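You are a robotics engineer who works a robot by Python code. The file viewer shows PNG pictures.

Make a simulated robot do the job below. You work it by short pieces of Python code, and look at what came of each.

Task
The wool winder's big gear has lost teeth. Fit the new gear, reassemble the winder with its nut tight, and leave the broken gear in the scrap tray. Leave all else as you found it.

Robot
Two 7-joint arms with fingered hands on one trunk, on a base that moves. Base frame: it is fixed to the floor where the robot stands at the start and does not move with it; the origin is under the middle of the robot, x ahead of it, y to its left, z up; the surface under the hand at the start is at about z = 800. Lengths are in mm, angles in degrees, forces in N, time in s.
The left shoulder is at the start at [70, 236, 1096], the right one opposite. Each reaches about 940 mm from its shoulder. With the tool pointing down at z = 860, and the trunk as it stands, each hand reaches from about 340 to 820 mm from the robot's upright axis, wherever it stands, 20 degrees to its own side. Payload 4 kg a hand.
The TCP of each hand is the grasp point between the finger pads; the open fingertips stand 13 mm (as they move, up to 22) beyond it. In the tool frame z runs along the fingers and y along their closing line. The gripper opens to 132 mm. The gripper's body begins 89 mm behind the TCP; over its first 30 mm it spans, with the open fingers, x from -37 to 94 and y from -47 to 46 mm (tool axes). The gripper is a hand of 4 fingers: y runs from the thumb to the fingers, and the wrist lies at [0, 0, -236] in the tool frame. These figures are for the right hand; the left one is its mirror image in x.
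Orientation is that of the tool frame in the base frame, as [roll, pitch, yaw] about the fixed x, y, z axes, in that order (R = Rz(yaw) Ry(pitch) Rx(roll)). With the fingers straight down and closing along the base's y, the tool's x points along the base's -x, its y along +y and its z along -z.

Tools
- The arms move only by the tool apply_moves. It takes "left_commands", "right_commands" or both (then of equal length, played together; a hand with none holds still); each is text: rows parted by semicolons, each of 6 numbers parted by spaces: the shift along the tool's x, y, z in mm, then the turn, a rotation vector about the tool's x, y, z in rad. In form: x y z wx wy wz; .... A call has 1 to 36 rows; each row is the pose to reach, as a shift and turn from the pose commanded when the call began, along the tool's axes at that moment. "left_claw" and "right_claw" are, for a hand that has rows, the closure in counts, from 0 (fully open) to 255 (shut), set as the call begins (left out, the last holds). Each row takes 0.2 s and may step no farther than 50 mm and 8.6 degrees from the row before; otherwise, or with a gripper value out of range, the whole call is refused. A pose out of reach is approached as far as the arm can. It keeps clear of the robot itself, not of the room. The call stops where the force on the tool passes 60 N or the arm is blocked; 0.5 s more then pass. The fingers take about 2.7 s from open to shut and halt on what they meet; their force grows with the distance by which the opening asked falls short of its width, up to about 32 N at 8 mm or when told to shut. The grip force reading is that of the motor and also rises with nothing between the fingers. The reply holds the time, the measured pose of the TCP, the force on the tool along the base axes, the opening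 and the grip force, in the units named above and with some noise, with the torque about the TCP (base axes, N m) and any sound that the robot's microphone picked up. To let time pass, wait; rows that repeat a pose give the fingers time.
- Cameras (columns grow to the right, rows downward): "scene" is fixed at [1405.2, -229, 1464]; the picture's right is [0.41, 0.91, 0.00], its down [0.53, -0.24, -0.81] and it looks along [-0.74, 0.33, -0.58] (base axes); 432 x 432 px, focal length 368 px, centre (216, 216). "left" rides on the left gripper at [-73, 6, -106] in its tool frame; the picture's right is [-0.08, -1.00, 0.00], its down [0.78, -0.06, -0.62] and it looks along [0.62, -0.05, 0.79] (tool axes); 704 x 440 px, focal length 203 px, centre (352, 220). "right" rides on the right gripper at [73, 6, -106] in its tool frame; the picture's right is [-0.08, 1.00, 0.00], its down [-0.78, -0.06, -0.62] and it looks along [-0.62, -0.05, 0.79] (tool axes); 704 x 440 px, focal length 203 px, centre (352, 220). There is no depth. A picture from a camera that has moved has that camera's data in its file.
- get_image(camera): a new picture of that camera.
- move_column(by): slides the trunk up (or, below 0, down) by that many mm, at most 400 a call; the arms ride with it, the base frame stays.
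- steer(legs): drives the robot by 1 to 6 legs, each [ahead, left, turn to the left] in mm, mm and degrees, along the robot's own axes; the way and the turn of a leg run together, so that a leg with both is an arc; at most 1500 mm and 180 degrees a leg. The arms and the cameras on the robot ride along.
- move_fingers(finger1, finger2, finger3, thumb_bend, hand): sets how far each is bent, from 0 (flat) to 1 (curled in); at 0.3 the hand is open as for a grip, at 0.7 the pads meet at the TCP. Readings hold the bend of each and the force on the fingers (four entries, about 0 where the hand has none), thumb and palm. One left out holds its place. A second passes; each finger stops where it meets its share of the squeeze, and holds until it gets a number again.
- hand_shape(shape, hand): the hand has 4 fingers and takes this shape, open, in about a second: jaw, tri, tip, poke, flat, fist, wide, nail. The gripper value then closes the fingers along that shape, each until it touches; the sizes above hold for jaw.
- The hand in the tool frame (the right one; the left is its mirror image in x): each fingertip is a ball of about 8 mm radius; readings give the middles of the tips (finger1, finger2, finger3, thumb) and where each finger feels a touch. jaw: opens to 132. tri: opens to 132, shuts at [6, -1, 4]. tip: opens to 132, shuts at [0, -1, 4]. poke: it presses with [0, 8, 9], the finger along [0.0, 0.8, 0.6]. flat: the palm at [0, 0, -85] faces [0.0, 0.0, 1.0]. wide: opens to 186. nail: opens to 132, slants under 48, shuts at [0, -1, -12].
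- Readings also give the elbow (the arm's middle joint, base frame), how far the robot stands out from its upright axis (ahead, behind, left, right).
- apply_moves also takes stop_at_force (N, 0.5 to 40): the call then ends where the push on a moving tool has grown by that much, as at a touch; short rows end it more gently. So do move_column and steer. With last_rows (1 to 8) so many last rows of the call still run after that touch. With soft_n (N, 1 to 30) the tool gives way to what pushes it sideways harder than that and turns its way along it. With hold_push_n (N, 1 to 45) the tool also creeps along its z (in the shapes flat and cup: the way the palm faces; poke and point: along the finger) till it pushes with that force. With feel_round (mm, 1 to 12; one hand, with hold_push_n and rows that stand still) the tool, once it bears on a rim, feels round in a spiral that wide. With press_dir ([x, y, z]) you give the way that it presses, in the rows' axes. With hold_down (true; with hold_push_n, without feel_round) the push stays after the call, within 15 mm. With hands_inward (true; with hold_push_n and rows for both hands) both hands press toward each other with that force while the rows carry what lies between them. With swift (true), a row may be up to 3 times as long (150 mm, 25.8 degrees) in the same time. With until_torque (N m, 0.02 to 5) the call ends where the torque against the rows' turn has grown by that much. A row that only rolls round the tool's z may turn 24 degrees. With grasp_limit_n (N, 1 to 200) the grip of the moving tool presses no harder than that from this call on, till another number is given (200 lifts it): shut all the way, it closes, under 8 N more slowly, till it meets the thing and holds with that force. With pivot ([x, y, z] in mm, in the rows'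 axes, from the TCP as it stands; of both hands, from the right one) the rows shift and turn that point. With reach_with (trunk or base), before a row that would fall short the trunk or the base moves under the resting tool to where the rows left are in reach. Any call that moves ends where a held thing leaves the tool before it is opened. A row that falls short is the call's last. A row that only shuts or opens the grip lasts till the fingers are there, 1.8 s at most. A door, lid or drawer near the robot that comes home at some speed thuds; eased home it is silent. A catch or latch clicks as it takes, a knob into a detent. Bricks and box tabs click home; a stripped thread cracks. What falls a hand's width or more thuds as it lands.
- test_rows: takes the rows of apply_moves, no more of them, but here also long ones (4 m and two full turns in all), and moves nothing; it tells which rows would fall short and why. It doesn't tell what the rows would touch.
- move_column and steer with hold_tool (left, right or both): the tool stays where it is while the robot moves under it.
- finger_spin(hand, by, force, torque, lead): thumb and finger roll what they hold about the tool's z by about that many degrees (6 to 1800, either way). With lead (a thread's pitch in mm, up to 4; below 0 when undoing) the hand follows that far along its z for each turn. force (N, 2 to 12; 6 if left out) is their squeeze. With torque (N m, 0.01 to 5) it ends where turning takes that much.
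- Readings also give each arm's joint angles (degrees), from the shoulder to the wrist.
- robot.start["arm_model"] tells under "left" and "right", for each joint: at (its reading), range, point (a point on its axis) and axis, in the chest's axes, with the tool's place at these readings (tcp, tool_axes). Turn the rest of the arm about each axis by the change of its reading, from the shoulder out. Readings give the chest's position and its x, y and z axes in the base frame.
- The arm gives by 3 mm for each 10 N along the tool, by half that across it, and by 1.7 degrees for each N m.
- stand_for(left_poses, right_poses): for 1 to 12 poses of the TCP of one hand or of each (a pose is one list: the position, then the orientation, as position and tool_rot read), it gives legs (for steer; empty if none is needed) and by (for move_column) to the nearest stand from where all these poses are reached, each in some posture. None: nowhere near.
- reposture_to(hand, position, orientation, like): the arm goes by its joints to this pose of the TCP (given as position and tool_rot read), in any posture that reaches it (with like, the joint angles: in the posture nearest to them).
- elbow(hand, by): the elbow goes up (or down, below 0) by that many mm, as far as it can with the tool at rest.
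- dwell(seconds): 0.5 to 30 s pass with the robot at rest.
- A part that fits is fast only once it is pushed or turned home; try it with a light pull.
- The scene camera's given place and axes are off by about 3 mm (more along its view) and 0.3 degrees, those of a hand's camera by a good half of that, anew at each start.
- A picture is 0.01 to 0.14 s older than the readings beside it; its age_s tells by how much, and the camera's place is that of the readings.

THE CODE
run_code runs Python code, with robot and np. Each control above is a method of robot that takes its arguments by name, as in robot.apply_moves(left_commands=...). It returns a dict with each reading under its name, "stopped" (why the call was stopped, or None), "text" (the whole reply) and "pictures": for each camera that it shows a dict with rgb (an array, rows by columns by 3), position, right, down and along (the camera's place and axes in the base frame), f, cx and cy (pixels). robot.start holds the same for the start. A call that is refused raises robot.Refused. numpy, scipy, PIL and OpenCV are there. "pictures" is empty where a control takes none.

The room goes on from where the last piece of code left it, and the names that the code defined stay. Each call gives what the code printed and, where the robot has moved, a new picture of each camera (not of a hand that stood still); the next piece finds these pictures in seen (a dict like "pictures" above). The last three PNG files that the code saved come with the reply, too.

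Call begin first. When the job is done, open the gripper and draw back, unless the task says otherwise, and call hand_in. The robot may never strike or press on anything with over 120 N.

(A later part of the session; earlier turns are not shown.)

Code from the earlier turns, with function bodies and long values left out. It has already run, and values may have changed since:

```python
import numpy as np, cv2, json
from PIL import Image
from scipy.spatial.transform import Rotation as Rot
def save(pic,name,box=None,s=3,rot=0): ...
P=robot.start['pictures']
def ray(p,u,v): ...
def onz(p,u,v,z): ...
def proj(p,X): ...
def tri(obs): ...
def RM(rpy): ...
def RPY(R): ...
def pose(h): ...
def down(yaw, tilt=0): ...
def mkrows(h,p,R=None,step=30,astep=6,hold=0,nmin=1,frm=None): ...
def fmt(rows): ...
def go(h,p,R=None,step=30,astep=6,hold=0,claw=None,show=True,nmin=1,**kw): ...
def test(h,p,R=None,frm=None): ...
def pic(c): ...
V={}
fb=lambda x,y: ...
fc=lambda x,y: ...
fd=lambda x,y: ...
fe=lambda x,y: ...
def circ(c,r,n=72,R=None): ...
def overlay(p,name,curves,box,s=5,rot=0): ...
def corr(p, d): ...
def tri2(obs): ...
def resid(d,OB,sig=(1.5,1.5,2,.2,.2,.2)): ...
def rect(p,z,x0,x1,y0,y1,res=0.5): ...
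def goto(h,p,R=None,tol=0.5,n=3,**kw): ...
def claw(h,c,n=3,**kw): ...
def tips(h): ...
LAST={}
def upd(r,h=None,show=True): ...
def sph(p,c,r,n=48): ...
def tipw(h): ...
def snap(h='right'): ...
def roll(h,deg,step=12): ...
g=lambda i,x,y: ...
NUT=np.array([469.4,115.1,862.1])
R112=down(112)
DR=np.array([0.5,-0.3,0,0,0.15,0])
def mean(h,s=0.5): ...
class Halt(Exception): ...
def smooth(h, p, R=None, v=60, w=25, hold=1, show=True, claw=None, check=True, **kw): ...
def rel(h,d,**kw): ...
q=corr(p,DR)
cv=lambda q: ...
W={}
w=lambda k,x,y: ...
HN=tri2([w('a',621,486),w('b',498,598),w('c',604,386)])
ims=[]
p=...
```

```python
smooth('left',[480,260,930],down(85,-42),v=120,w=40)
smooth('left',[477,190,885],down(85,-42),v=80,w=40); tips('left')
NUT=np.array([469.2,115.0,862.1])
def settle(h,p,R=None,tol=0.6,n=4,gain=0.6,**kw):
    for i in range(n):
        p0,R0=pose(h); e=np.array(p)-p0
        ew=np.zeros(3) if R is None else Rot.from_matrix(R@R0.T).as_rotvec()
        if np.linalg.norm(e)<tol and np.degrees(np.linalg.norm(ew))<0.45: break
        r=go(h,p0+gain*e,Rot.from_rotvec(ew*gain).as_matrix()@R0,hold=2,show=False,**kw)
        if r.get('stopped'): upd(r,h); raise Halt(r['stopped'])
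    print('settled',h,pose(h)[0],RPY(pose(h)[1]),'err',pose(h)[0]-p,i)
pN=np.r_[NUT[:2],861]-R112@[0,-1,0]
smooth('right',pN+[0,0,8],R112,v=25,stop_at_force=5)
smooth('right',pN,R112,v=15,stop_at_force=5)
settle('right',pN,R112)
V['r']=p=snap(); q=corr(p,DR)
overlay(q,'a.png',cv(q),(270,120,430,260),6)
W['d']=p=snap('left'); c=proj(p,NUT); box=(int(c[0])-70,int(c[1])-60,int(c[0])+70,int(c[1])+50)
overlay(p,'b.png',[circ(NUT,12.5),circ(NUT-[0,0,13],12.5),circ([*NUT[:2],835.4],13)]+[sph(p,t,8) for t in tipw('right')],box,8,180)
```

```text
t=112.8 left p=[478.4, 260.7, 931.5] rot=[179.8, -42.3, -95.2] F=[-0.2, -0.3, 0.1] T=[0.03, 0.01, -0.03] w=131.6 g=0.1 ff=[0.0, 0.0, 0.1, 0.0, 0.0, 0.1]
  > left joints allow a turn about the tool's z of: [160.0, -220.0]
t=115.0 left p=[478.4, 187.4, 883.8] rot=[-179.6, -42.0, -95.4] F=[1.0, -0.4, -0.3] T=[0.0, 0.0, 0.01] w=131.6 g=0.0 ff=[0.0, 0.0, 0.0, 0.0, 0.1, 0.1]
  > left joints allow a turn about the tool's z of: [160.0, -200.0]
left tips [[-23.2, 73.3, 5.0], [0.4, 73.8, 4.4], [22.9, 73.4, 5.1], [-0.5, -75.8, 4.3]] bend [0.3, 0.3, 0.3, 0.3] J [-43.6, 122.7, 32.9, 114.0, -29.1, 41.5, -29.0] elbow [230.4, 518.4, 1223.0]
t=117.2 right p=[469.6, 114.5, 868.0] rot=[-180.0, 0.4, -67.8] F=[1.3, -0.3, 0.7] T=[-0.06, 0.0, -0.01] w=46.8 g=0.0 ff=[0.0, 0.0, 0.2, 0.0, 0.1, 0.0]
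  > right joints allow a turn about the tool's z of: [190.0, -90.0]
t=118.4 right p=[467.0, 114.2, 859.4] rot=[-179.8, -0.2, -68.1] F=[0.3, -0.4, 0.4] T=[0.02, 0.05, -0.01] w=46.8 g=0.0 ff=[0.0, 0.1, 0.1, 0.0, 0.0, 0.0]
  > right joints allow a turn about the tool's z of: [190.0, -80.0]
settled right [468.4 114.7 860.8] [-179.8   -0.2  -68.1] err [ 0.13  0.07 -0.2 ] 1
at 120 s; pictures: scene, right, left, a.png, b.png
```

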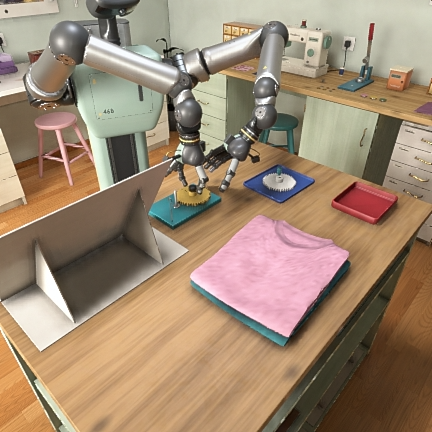

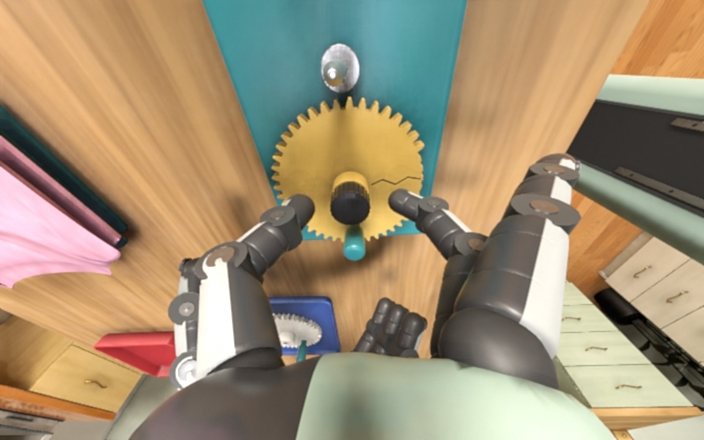

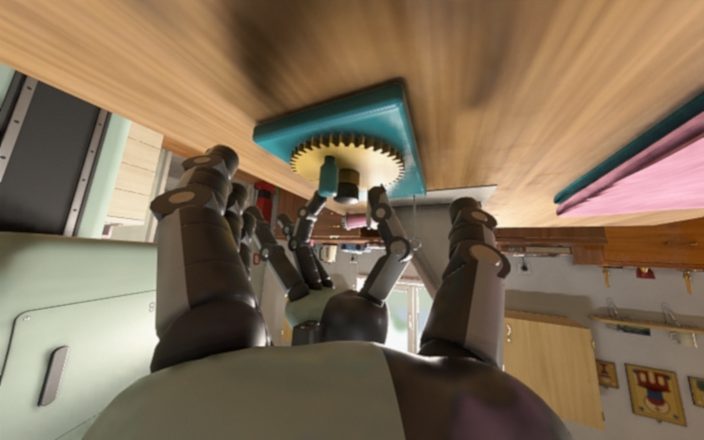

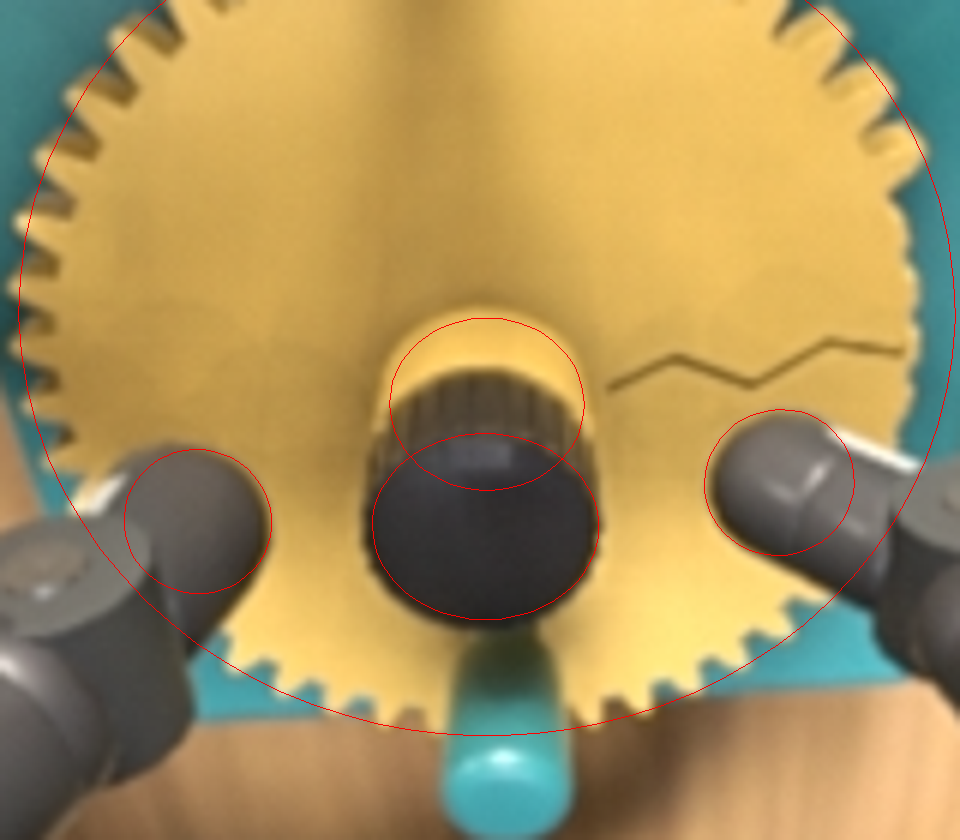

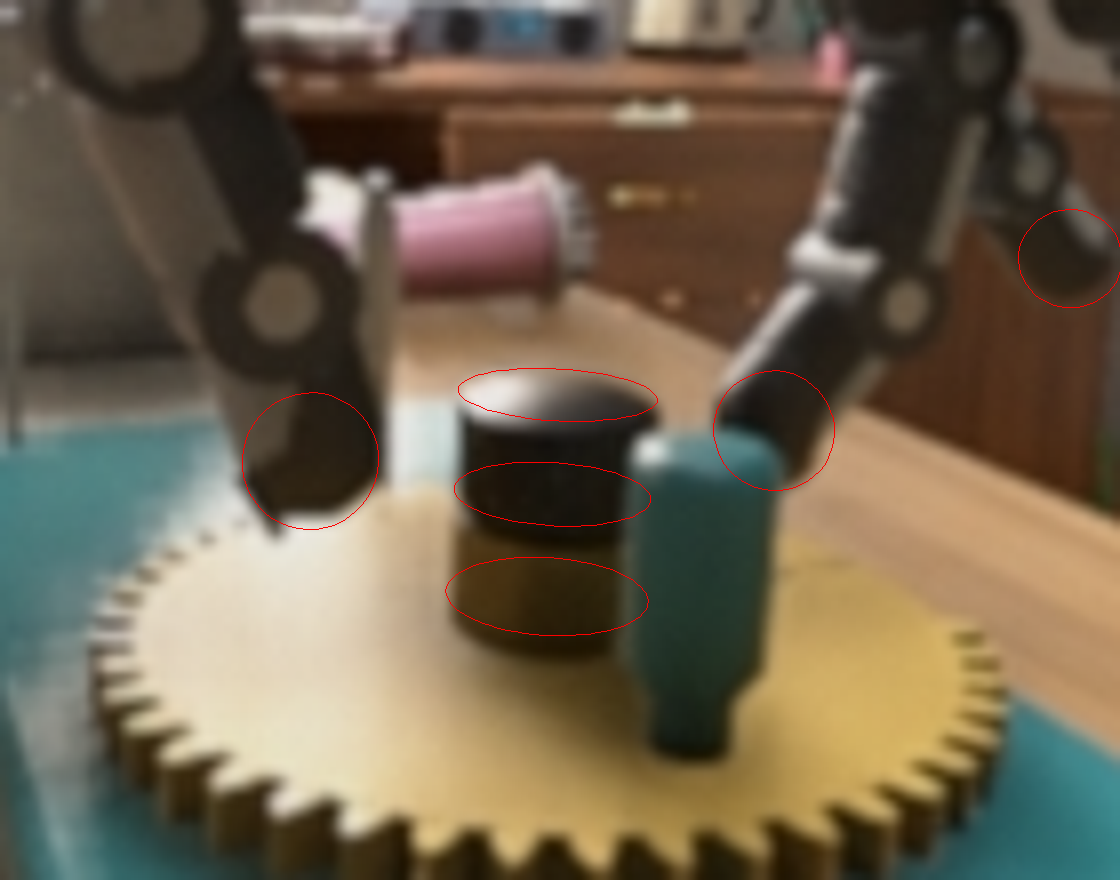

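```python
go('right',pose('right')[0]+[0,0,-1.2],hold=2)
claw('right',255,n=8,grasp_limit_n=8); mean('right'); tips('right')
def views(tagR=True,zc=850):
    pr=snap('right'); pl=snap('left')
    a=Image.fromarray(pr['rgb']).crop((280,130,420,260)).resize((840,780),Image.BICUBIC)
    c=proj(pl,[*NUT[:2],zc]); b=Image.fromarray(pl['rgb']).crop((int(c[0])-60,int(c[1])-50,int(c[0])+60,int(c[1])+61)).resize((840,780),Image.BICUBIC).rotate(180)
    Image.fromarray(np.hstack([a,b])).save('a.png'); return pr,pl
N0=views()
```

```text
t=120.8 right p=[469.4, 114.4, 861.0] rot=[-179.8, -0.2, -68.1] F=[-0.7, 0.7, -1.0] T=[0.0, -0.01, -0.02] w=46.8 g=0.1 ff=[0.0, 0.0, 0.1, 0.1, 0.0, 0.0]
  > right joints allow a turn about the tool's z of: [190.0, -80.0]
t=123.8 right p=[469.6, 114.3, 860.7] rot=[-179.8, -0.2, -68.1] F=[1.0, 0.9, -0.6] T=[0.0, -0.01, 0.0] w=21.9 g=8.2 ff=[0.0, 6.3, 0.1, 0.0, 7.3, 0.0]
  > right joints allow a turn about the tool's z of: [190.0, -80.0]
right pos [469.6, 114.3, 860.7] rot [-179.8, -0.2, -68.1] meanF [1.23, -0.23, -0.37] T [-0.02, 0.01, 0.01] w 21.9 ff [0.1, 6.3, 0.0, 0.1, 7.3, 0.0] touch [None, [-0.9, 11.4, 4.6], None, [-0.4, -13.9, 3.1]]
right tips [[22.8, 83.3, 1.6], [0.1, 17.1, 4.7], [-21.9, 80.1, 3.0], [0.8, -20.5, 3.2]] bend [0.19, 0.65, 0.24, 0.63] J [125.0, -10.2, -117.8, 89.5, -55.3, 34.2, -9.9] elbow [356.3, -144.0, 1273.1]
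right_touch [None, [-0.9, 11.4, 4.6], None, [-0.4, -13.9, 3.1]]
at 125 s; pictures: scene, right, a.png
```

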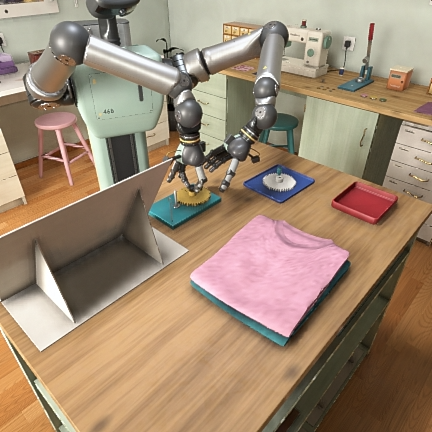

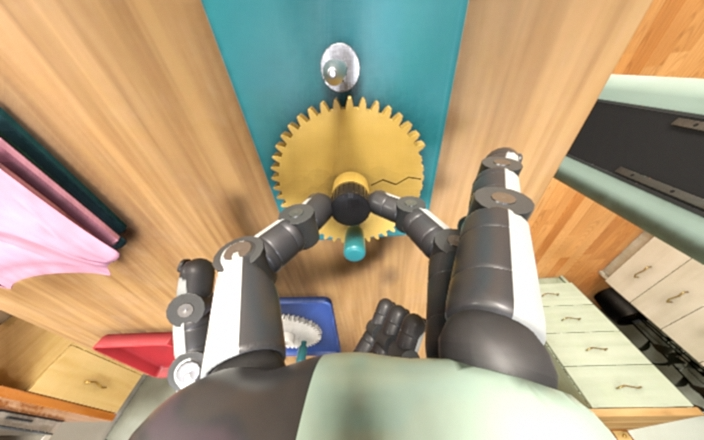

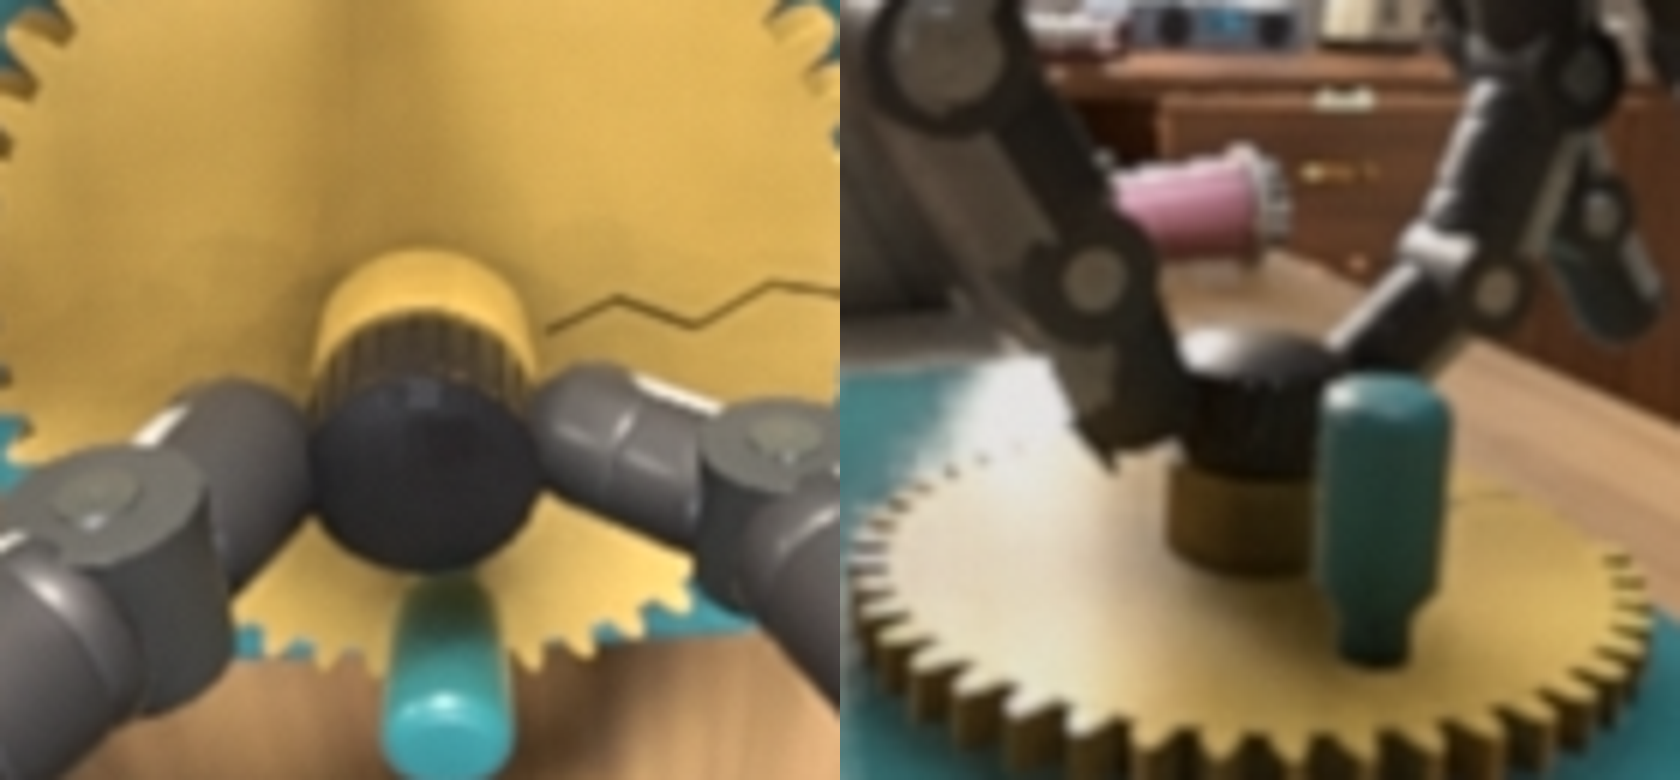

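```python
claw('right',255,n=1,grasp_limit_n=200) if False else None
r=upd(robot.finger_spin(hand='right',by=-90,force=8),'right'); print({k:v for k,v in LAST.items() if not k.startswith(('left','right','chest')) and k!='text'})
tips('right')
N1=views()
```

```text
t=147.6 right p=[469.6, 116.5, 860.0] rot=[179.3, -0.1, -39.3] F=[0.7, 0.5, 0.6] T=[0.0, -0.02, 0.02] w=31.1 g=0.0 ff=[0.0, 0.0, 0.0, 0.0, 0.1, 0.0]
  > fingers rolled: -90.0
  > strokes: 3
{'stopped': None, 'clock': 147.6, 'trunk travel left (down, up)': [-575.0, 365.0], 'robot x, y, heading': [-0.6, -2.1, 0.0], 'stands out': [565.0, 288.0, 606.0, 302.0], 'fingers rolled': -90.0, 'strokes': 3}
right tips [[22.8, 97.9, -8.2], [0.0, 24.2, 4.9], [-23.0, 101.8, -11.8], [0.2, -25.8, 3.3]] bend [0.05, 0.61, 0.01, 0.61] J [126.7, -12.1, -120.5, 88.5, -52.0, 37.0, -37.7] elbow [348.4, -138.3, 1283.5]
at 149 s; pictures: scene, right, a.png
```

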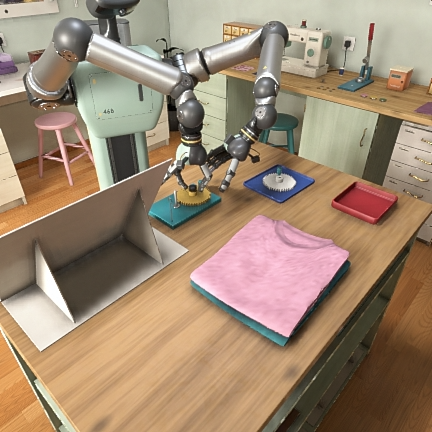

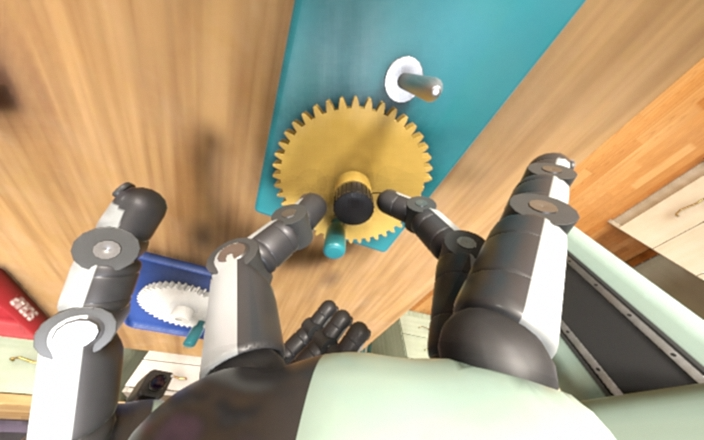

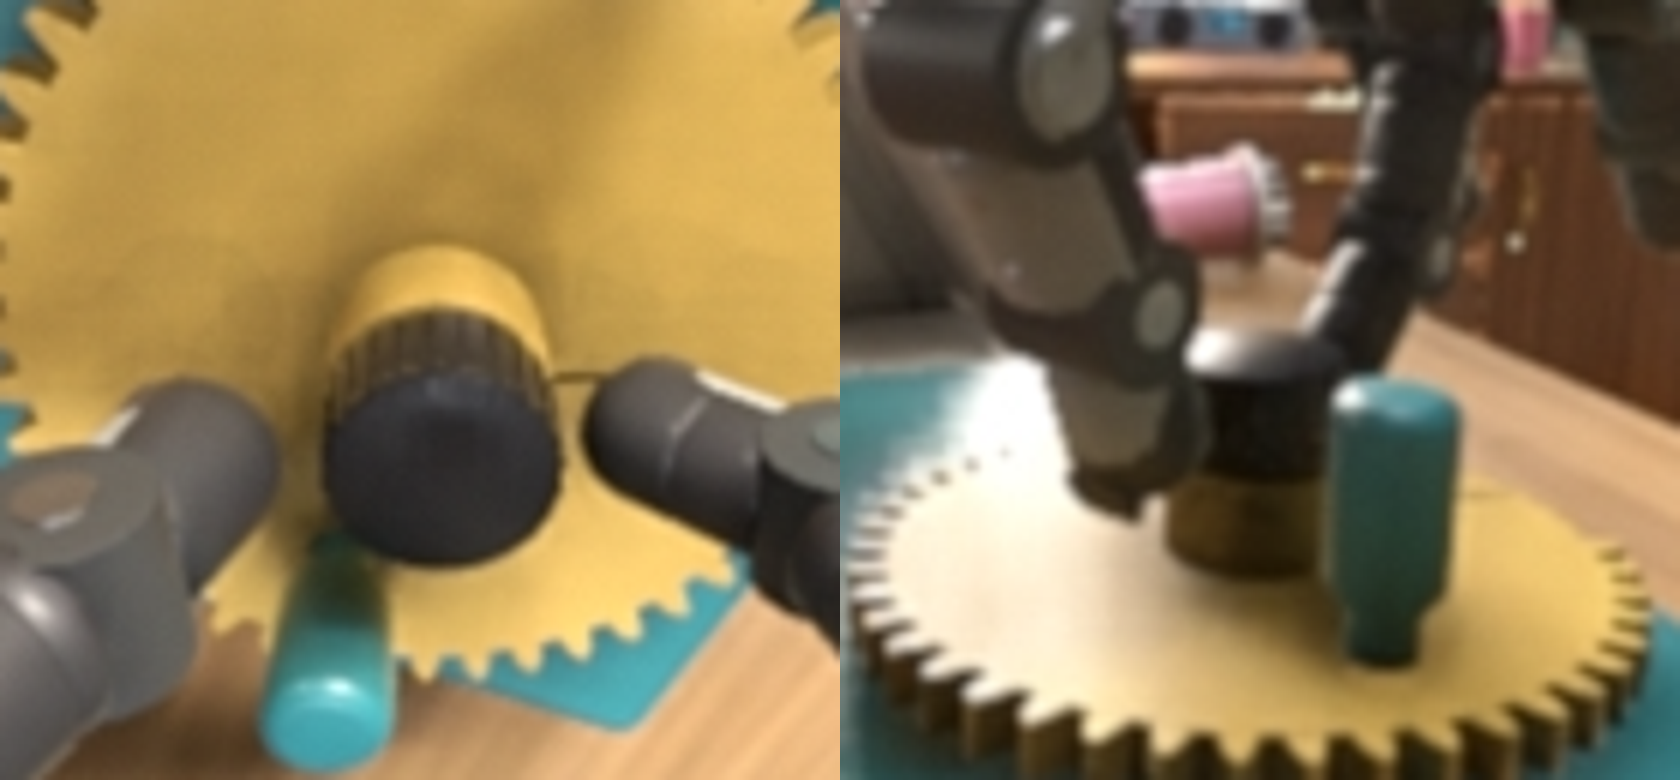

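```python
claw('right',185,grasp_limit_n=200)
R100=down(100)
pN=np.r_[NUT[:2],860]-R100@[0,-1,0]
smooth('right',pN,R100,w=40); settle('right',pN,R100)
r=upd(robot.finger_spin(hand='right',by=-360,force=8,lead=-1.25),'right')
tips('right')
N2=views()
```

```text
t=149.5 right p=[469.6, 116.5, 860.0] rot=[179.3, -0.1, -39.3] F=[-0.3, 0.4, 0.0] T=[0.0, 0.01, -0.04] w=35.7 g=0.0 ff=[0.0, 0.0, 0.1, 0.0, 0.1, 0.1]
  > right joints allow a turn about the tool's z of: [220.0, -60.0]
t=151.5 right p=[468.9, 114.0, 861.0] rot=[-180.0, 0.2, -80.0] F=[0.1, 0.1, -0.1] T=[0.0, -0.05, 0.01] w=35.7 g=0.0 ff=[0.1, 0.0, 0.0, 0.0, 0.0, 0.0]
  > right joints allow a turn about the tool's z of: [180.0, -110.0]
settled right [467.3 114.6 862.4] [180.    0.1 -79.9] err [-0.92 -0.23  2.4 ] 3
t=224.2 right p=[468.1, 117.7, 855.1] rot=[-179.8, -1.6, -31.3] F=[1.4, -0.3, 0.7] T=[-0.03, 0.02, 0.01] w=131.4 g=0.0 ff=[0.0, 0.1, 0.0, 0.0, 0.0, 0.1]
  > fingers rolled: -131.0
  > strokes: 3
right tips [[22.9, 101.4, -12.3], [0.0, 74.0, 5.9], [-23.0, 101.8, -11.8], [0.3, -74.9, 2.9]] bend [0.01, 0.3, 0.01, 0.3] J [128.0, -12.4, -121.3, 90.9, -49.8, 34.9, -42.9] elbow [342.0, -136.0, 1284.8]
at 225 s; pictures: scene, right, a.png
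```

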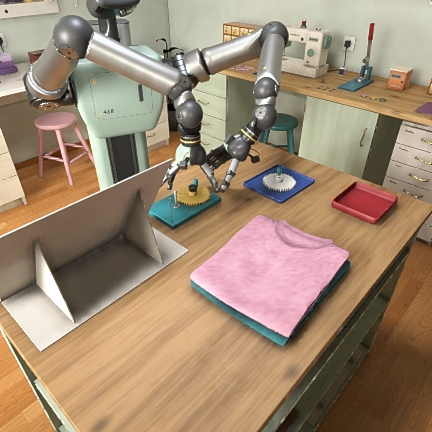

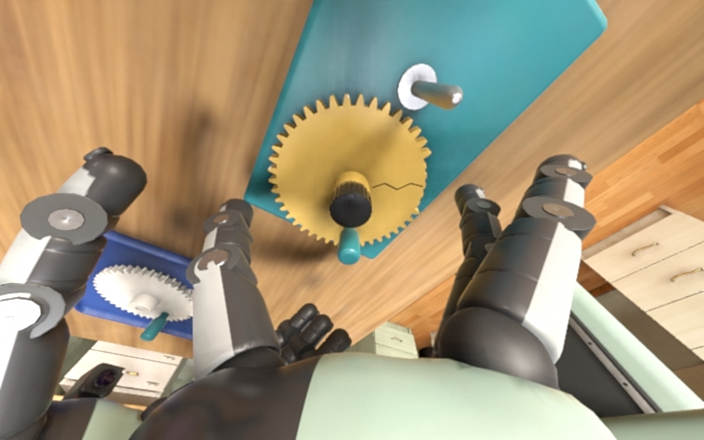

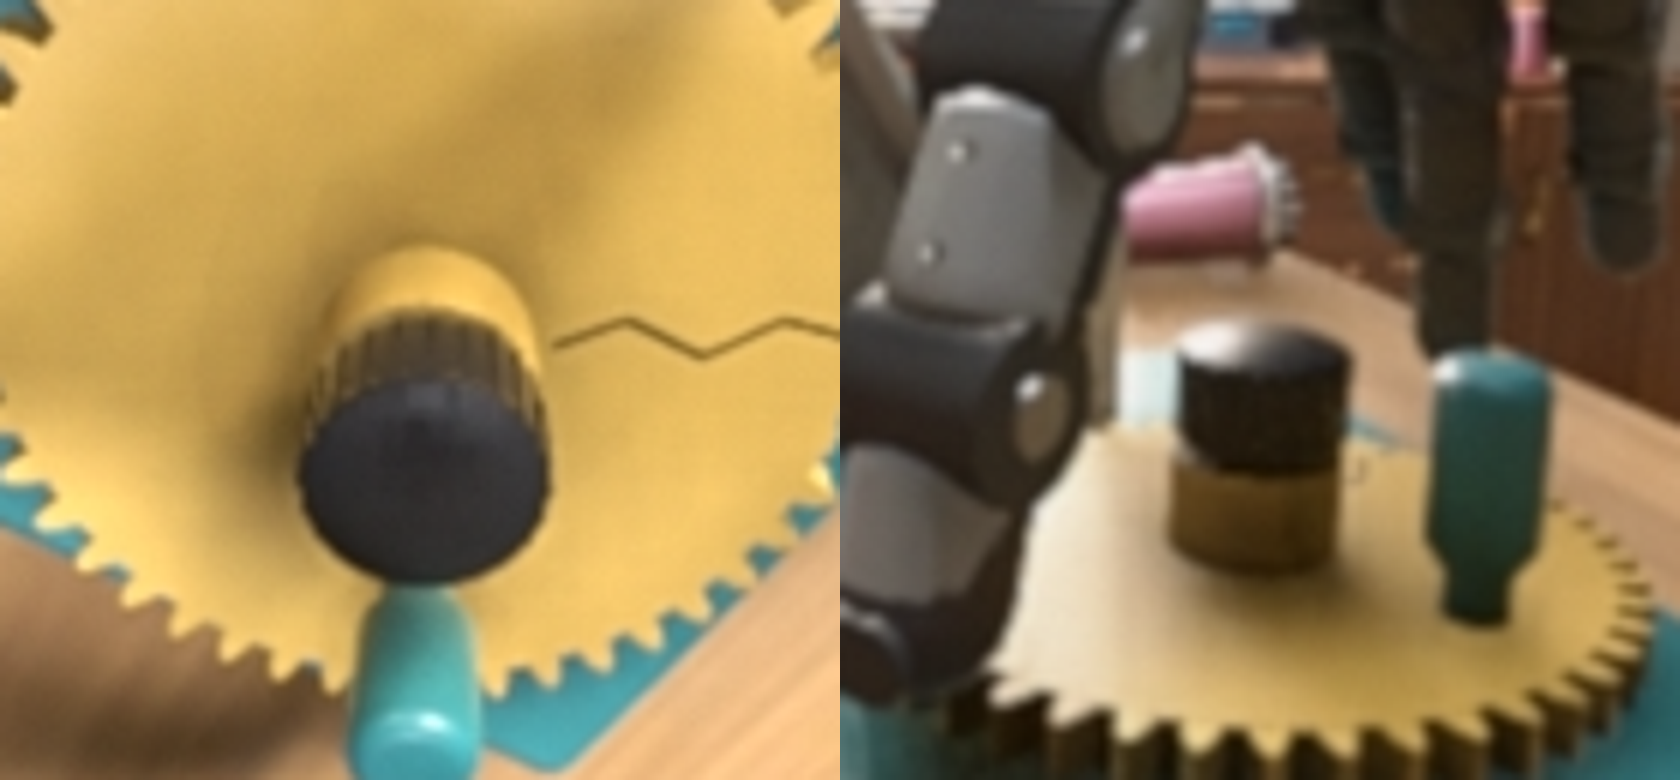

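```python
print(r['text'])
ims=[]
for pr,pl in (N0,N1,N2):
    c=proj(pl,[*NUT[:2],850]); print(c,pl['position'])
    ims.append(np.array(overlay(pl,None,[circ(NUT,12.5),circ([*NUT[:2],835.4],13)],(325,160,375,215),11,180)))
Image.fromarray(np.hstack(ims)).save('a.png')
ims=[rect(pl,821,370,600,-50,220,0.5) for pr,pl in (N0,N2)]+[rect(corr(V['p'],DR),821,370,600,-50,220,0.5)]
Image.fromarray(np.hstack(ims)).save('b.png')
s0=P['scene']['rgb']; s1=seen['scene']['rgb']
Image.fromarray(np.hstack([s0[170:240,140:240],s1[170:240,140:240]])).resize((1600,560),Image.BICUBIC).save('c.png')
```

```text
clock: 224.2
left_position: [478.1, 187.6, 883.3]
left_tool_rot: [-180.0, -42.1, -95.1]
left_contact_force: [0.4, -0.3, -0.5]
left_mean force: [0.08, 0.04, 0.1]
left_torque: [0.01, 0.01, 0.0]
left_gripper_width: 131.6
left_gripper_force: 0.0
left_shape: jaw
left_bend: [0.3, 0.3, 0.3, 0.3]
left_finger forces: [0.0, 0.1, 0.0, 0.0, 0.0, 0.0]
left_fingertips: [[-23.2, 73.3, 5.0], [0.4, 73.8, 4.4], [22.9, 73.4, 5.1], [-0.5, -75.8, 4.3]]
left_joint angles: [-43.6, 122.5, 32.9, 114.0, -29.1, 41.6, -28.8]
left_elbow: [229.5, 519.1, 1222.2]
right_position: [468.1, 117.7, 855.1]
right_tool_rot: [-179.8, -1.6, -31.3]
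right_contact_force: [1.4, -0.3, 0.7]
right_mean force: [0.02, 0.37, 0.08]
right_torque: [-0.03, 0.02, 0.01]
right_gripper_width: 131.4
right_gripper_force: 0.0
right_shape: tip
right_bend: [0.01, 0.3, 0.01, 0.3]
right_finger forces: [0.0, 0.1, 0.0, 0.0, 0.0, 0.1]
right_fingertips: [[22.9, 101.4, -12.3], [0.0, 74.0, 5.9], [-23.0, 101.8, -11.8], [0.3, -74.9, 2.9]]
right_joint angles: [128.0, -12.4, -121.3, 90.9, -49.8, 34.9, -42.9]
right_elbow: [342.0, -136.0, 1284.8]
trunk travel left (down, up): [-574.0, 366.0]
robot x, y, heading: [-0.6, -2.1, 0.0]
stands out: [565.0, 288.0, 606.0, 302.0]
chest position: [3.1, 2.4, 1093.8]
chest axes: [[1.0, 0.0, -0.0033], [0.0, 1.0, -0.002], [0.0033, 0.002, 1.0]]
fingers rolled: -131.0
strokes: 3
[346.81 190.4 ] [484.3 312.3 915.1]
[346.91 190.3 ] [484.2 312.3 915.2]
[347.44 190.5 ] [483.1 313.  914.9]
at 225 s; pictures: a.png, b.png, c.png
```

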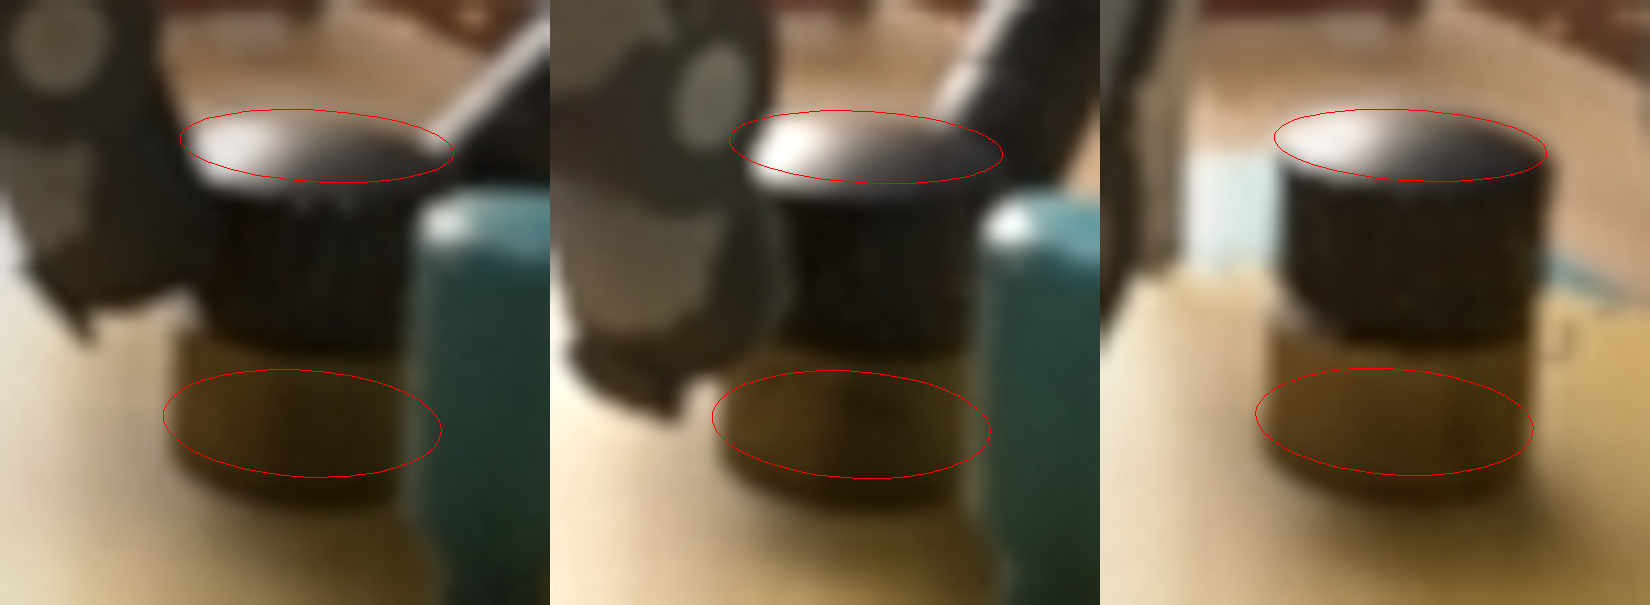

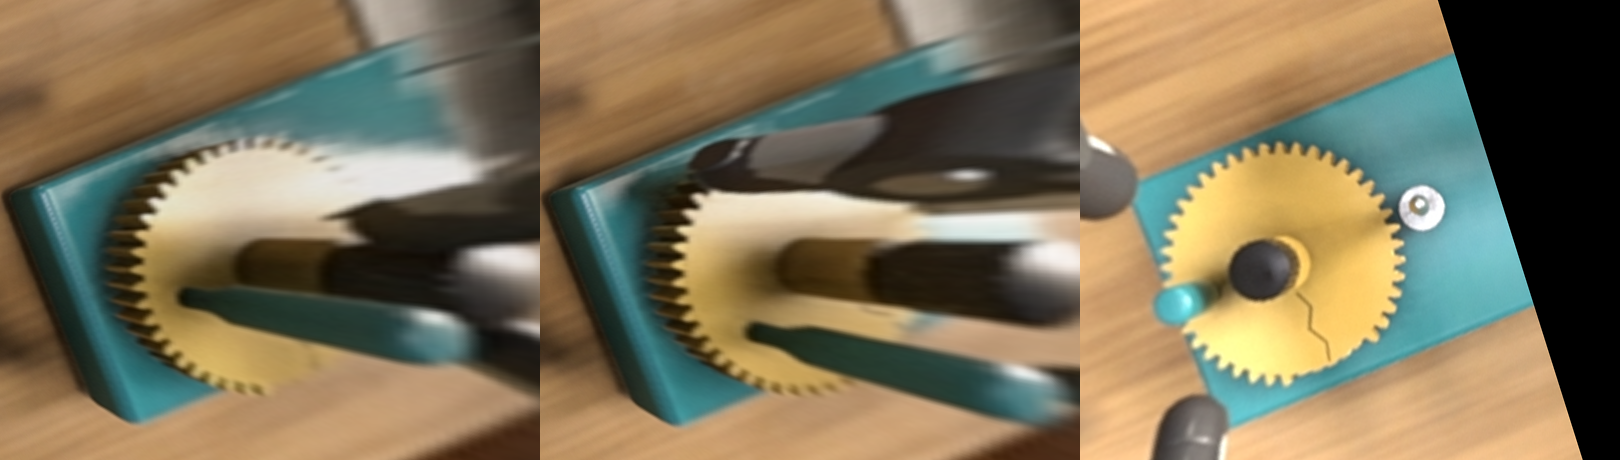

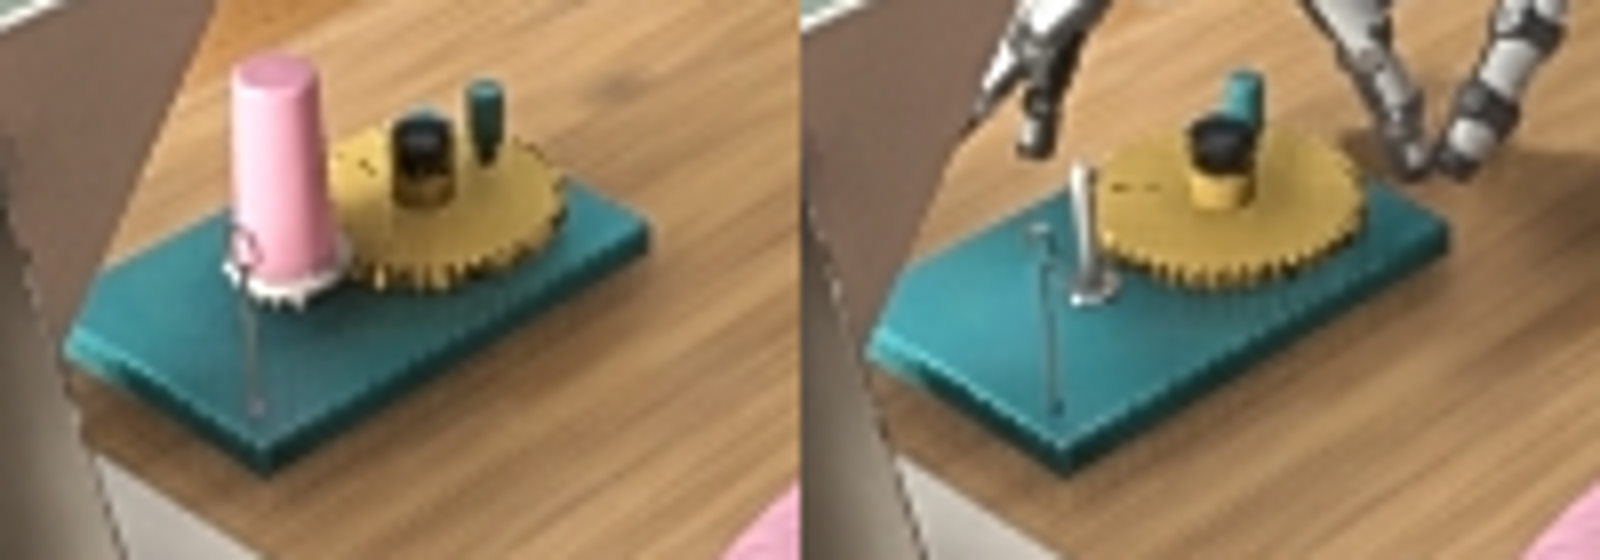

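```python
smooth('left',[482,235,888],down(85,-42),v=60)
rel('right',[0,0,5],v=20)
claw('right',185,grasp_limit_n=200)
def pNut(yaw,z): 
    R=down(yaw); return np.r_[NUT[:2],z]-R@[0,-1.3,0],R
smooth('right',*pNut(110,860),w=30,stop_at_force=6)
settle('right',*pNut(110,860),tol=0.8)
smooth('right',*pNut(65,860),w=25,stop_at_force=6)
settle('right',*pNut(65,860),tol=0.8); tips('right')
N3=views()
```

```text
t=226.9 left p=[481.8, 235.0, 888.2] rot=[180.0, -42.2, -95.1] F=[0.0, -1.0, -0.1] T=[0.01, -0.01, 0.01] w=131.6 g=0.1 ff=[0.1, 0.0, 0.0, 0.0, 0.1, 0.0]
  > left joints allow a turn about the tool's z of: [150.0, -210.0]
t=227.7 right p=[468.1, 117.5, 859.6] rot=[-179.8, -1.6, -31.3] F=[0.4, 0.6, -0.5] T=[0.01, -0.02, -0.01] w=131.4 g=0.1 ff=[0.1, 0.1, 0.0, 0.0, 0.1, 0.1]
  > right joints allow a turn about the tool's z of: [230.0, -50.0]
t=230.5 right p=[468.1, 117.5, 859.5] rot=[-179.8, -1.6, -31.3] F=[0.0, 0.4, -1.4] T=[0.02, 0.0, 0.0] w=36.5 g=0.0 ff=[0.1, 0.0, 0.1, 0.0, 0.1, 0.0]
  > right joints allow a turn about the tool's z of: [230.0, -50.0]
t=233.7 right p=[468.4, 113.9, 860.1] rot=[179.8, -0.1, -69.7] F=[0.5, 0.6, 0.8] T=[0.0, -0.01, 0.0] w=36.5 g=0.0 ff=[0.0, 0.1, 0.1, 0.0, 0.0, 0.1]
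  > right joints allow a turn about the tool's z of: [190.0, -100.0]
settled right [468.4 113.9 860.1] [179.8  -0.1 -69.7] err [ 0.42 -0.66  0.1 ] 0
t=237.1 right p=[467.1, 117.6, 860.1] rot=[-179.8, 0.3, -115.1] F=[1.0, 0.5, 0.7] T=[0.02, -0.02, -0.01] w=36.5 g=0.0 ff=[0.0, 0.0, 0.0, 0.0, 0.1, 0.0]
  > right joints allow a turn about the tool's z of: [140.0, -150.0]
settled right [468.8 116.9 860.5] [ 179.8   -0.2 -115.1] err [0.78 1.35 0.5 ] 3
right tips [[23.2, 103.4, -12.1], [-0.3, 25.2, 4.2], [-23.4, 100.6, -11.2], [0.6, -27.7, 3.6]] bend [0.01, 0.6, 0.01, 0.59] J [117.6, -8.4, -109.0, 86.1, -68.6, 28.7, 30.4] elbow [374.6, -156.7, 1244.6]
at 241 s; pictures: scene, right, left, a.png
```

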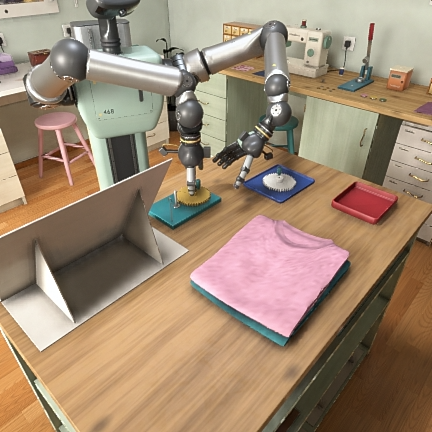

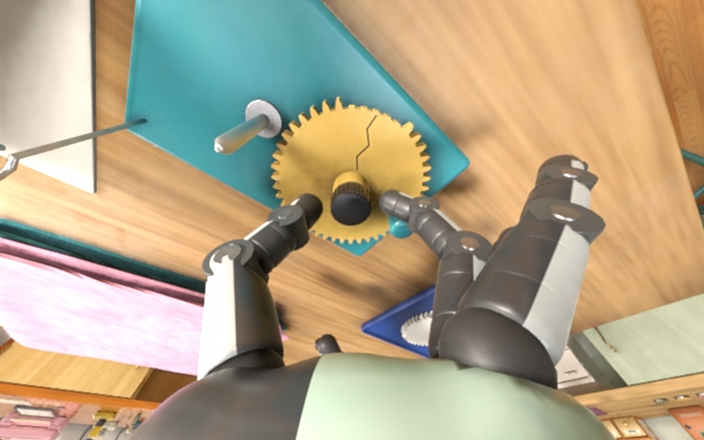

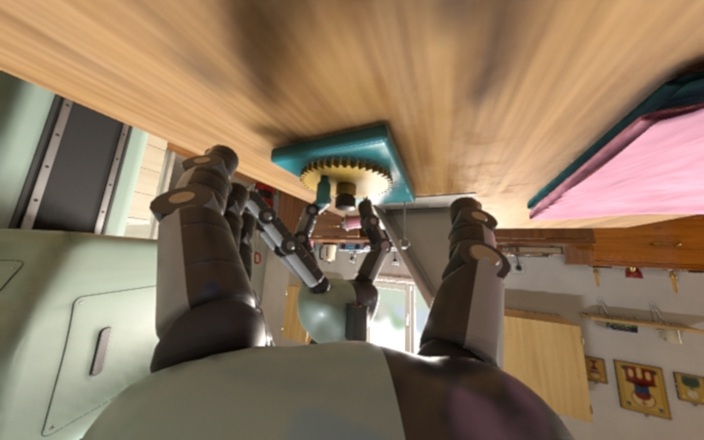

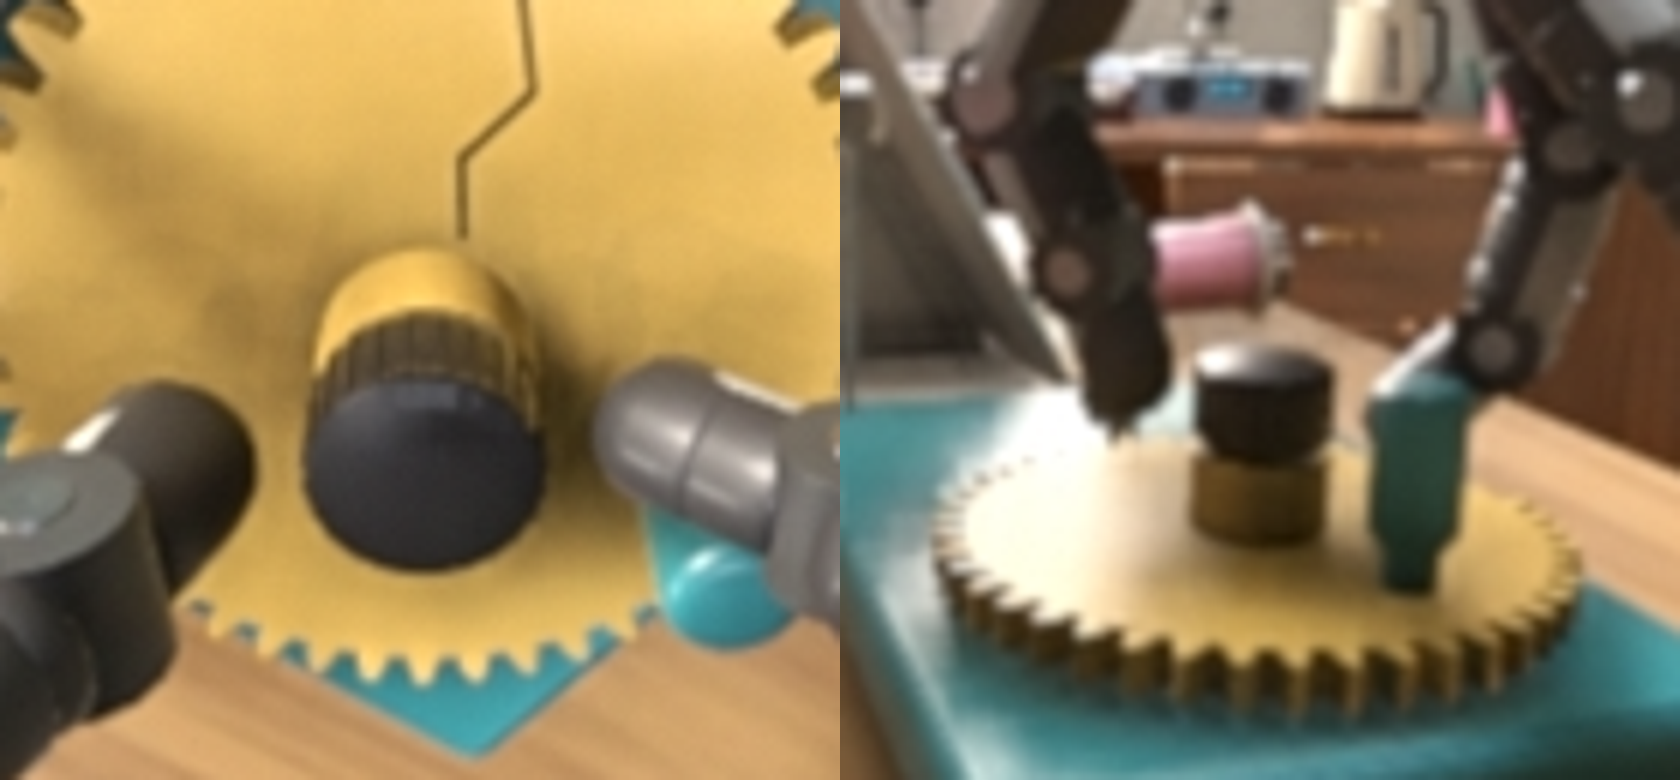

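```python
def rows(h,rr,show=True,check=True,claw=None,**kw):
    a={h+'_commands':fmt(rr)}
    if claw is not None: a[h+'_claw']=claw
    r=upd(robot.apply_moves(**a,**kw),h,False)
    if show: brief(h,r)
    if r.get('stopped') and check: raise Halt(r['stopped'])
    return r
def brief(h,r):
    p,R=pose(h); yaw=(RPY(R)[2]+180)%360
    print(f"{h[0]} t={r['clock']} p={r[h+'_position']} rp={r[h+'_tool_rot'][:2]} yaw={yaw:.1f} F={r.get(h+'_mean force',r[h+'_contact_force'])}{'m' if h+'_mean force' in r else ''} T={r[h+'_torque']} w={r[h+'_gripper_width']} ff={[r[h+'_finger forces'][i] for i in (0,1,2,4)]} touch={[t for t in r.get(h+'_touch',[]) if t]}",r.get('stopped') or '',r.get('heard',''))
def twist(h,deg,dz=0,step=10,hold=3,**kw):
    # deg>0: clockwise from above (tool z down); dz along tool z
    n=int(np.ceil(abs(deg)/step)); rr=[[0,0,dz*(i+1)/n,0,0,np.radians(deg)*(i+1)/n] for i in range(n)]
    return rows(h,rr+[rr[-1]]*hold,pivot=[0,-1.3,0],**kw)
Z6=[0]*6
rows('right',[Z6]*6,claw=255,grasp_limit_n=8)
for i in range(4): twist('right',-25,-0.12,step=8)
N4=views()
```

```text
r t=243.0 p=[468.8, 116.6, 860.3] rp=[179.8, -0.2] yaw=64.9 F=[1.06, 0.14, 0.1]m T=[0.04, 0.04, 0.02] w=20.7 ff=[0.0, 5.5, 0.1, 7.7] touch=[[-0.1, 10.6, 3.8], [-0.2, -13.1, 1.9]]  
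r t=244.5 p=[468.6, 116.4, 860.3] rp=[180.0, 0.0] yaw=90.2 F=[2.77, 0.33, -0.1]m T=[0.02, 0.02, -0.04] w=20.6 ff=[0.0, 5.5, 0.0, 8.6] touch=[[1.1, 10.5, 3.8], [0.7, -12.4, 2.2]]  
r t=246.0 p=[468.8, 115.1, 860.3] rp=[179.8, -0.1] yaw=114.8 F=[3.09, 1.02, 0.04]m T=[0.01, -0.03, -0.06] w=20.4 ff=[0.0, 5.4, 0.0, 8.5] touch=[[0.1, 10.8, 4.0], [0.1, -13.5, 2.0]]  
r t=247.5 p=[469.1, 115.0, 860.1] rp=[179.9, 0.0] yaw=140.2 F=[2.5, 1.5, 0.23]m T=[-0.02, 0.02, -0.03] w=20.4 ff=[0.1, 5.7, 0.1, 8.5] touch=[[0.3, 11.7, 3.6], [-0.4, -12.3, 1.5]]  
r t=249.0 p=[469.3, 115.1, 860.3] rp=[179.7, -0.3] yaw=165.2 F=[2.62, 1.85, -0.27]m T=[0.01, -0.02, -0.03] w=20.4 ff=[0.1, 5.4, 0.0, 7.7] touch=[[0.5, 10.7, 3.6], [0.7, -13.1, 3.2]]
at 250 s; pictures: scene, right, a.png
```

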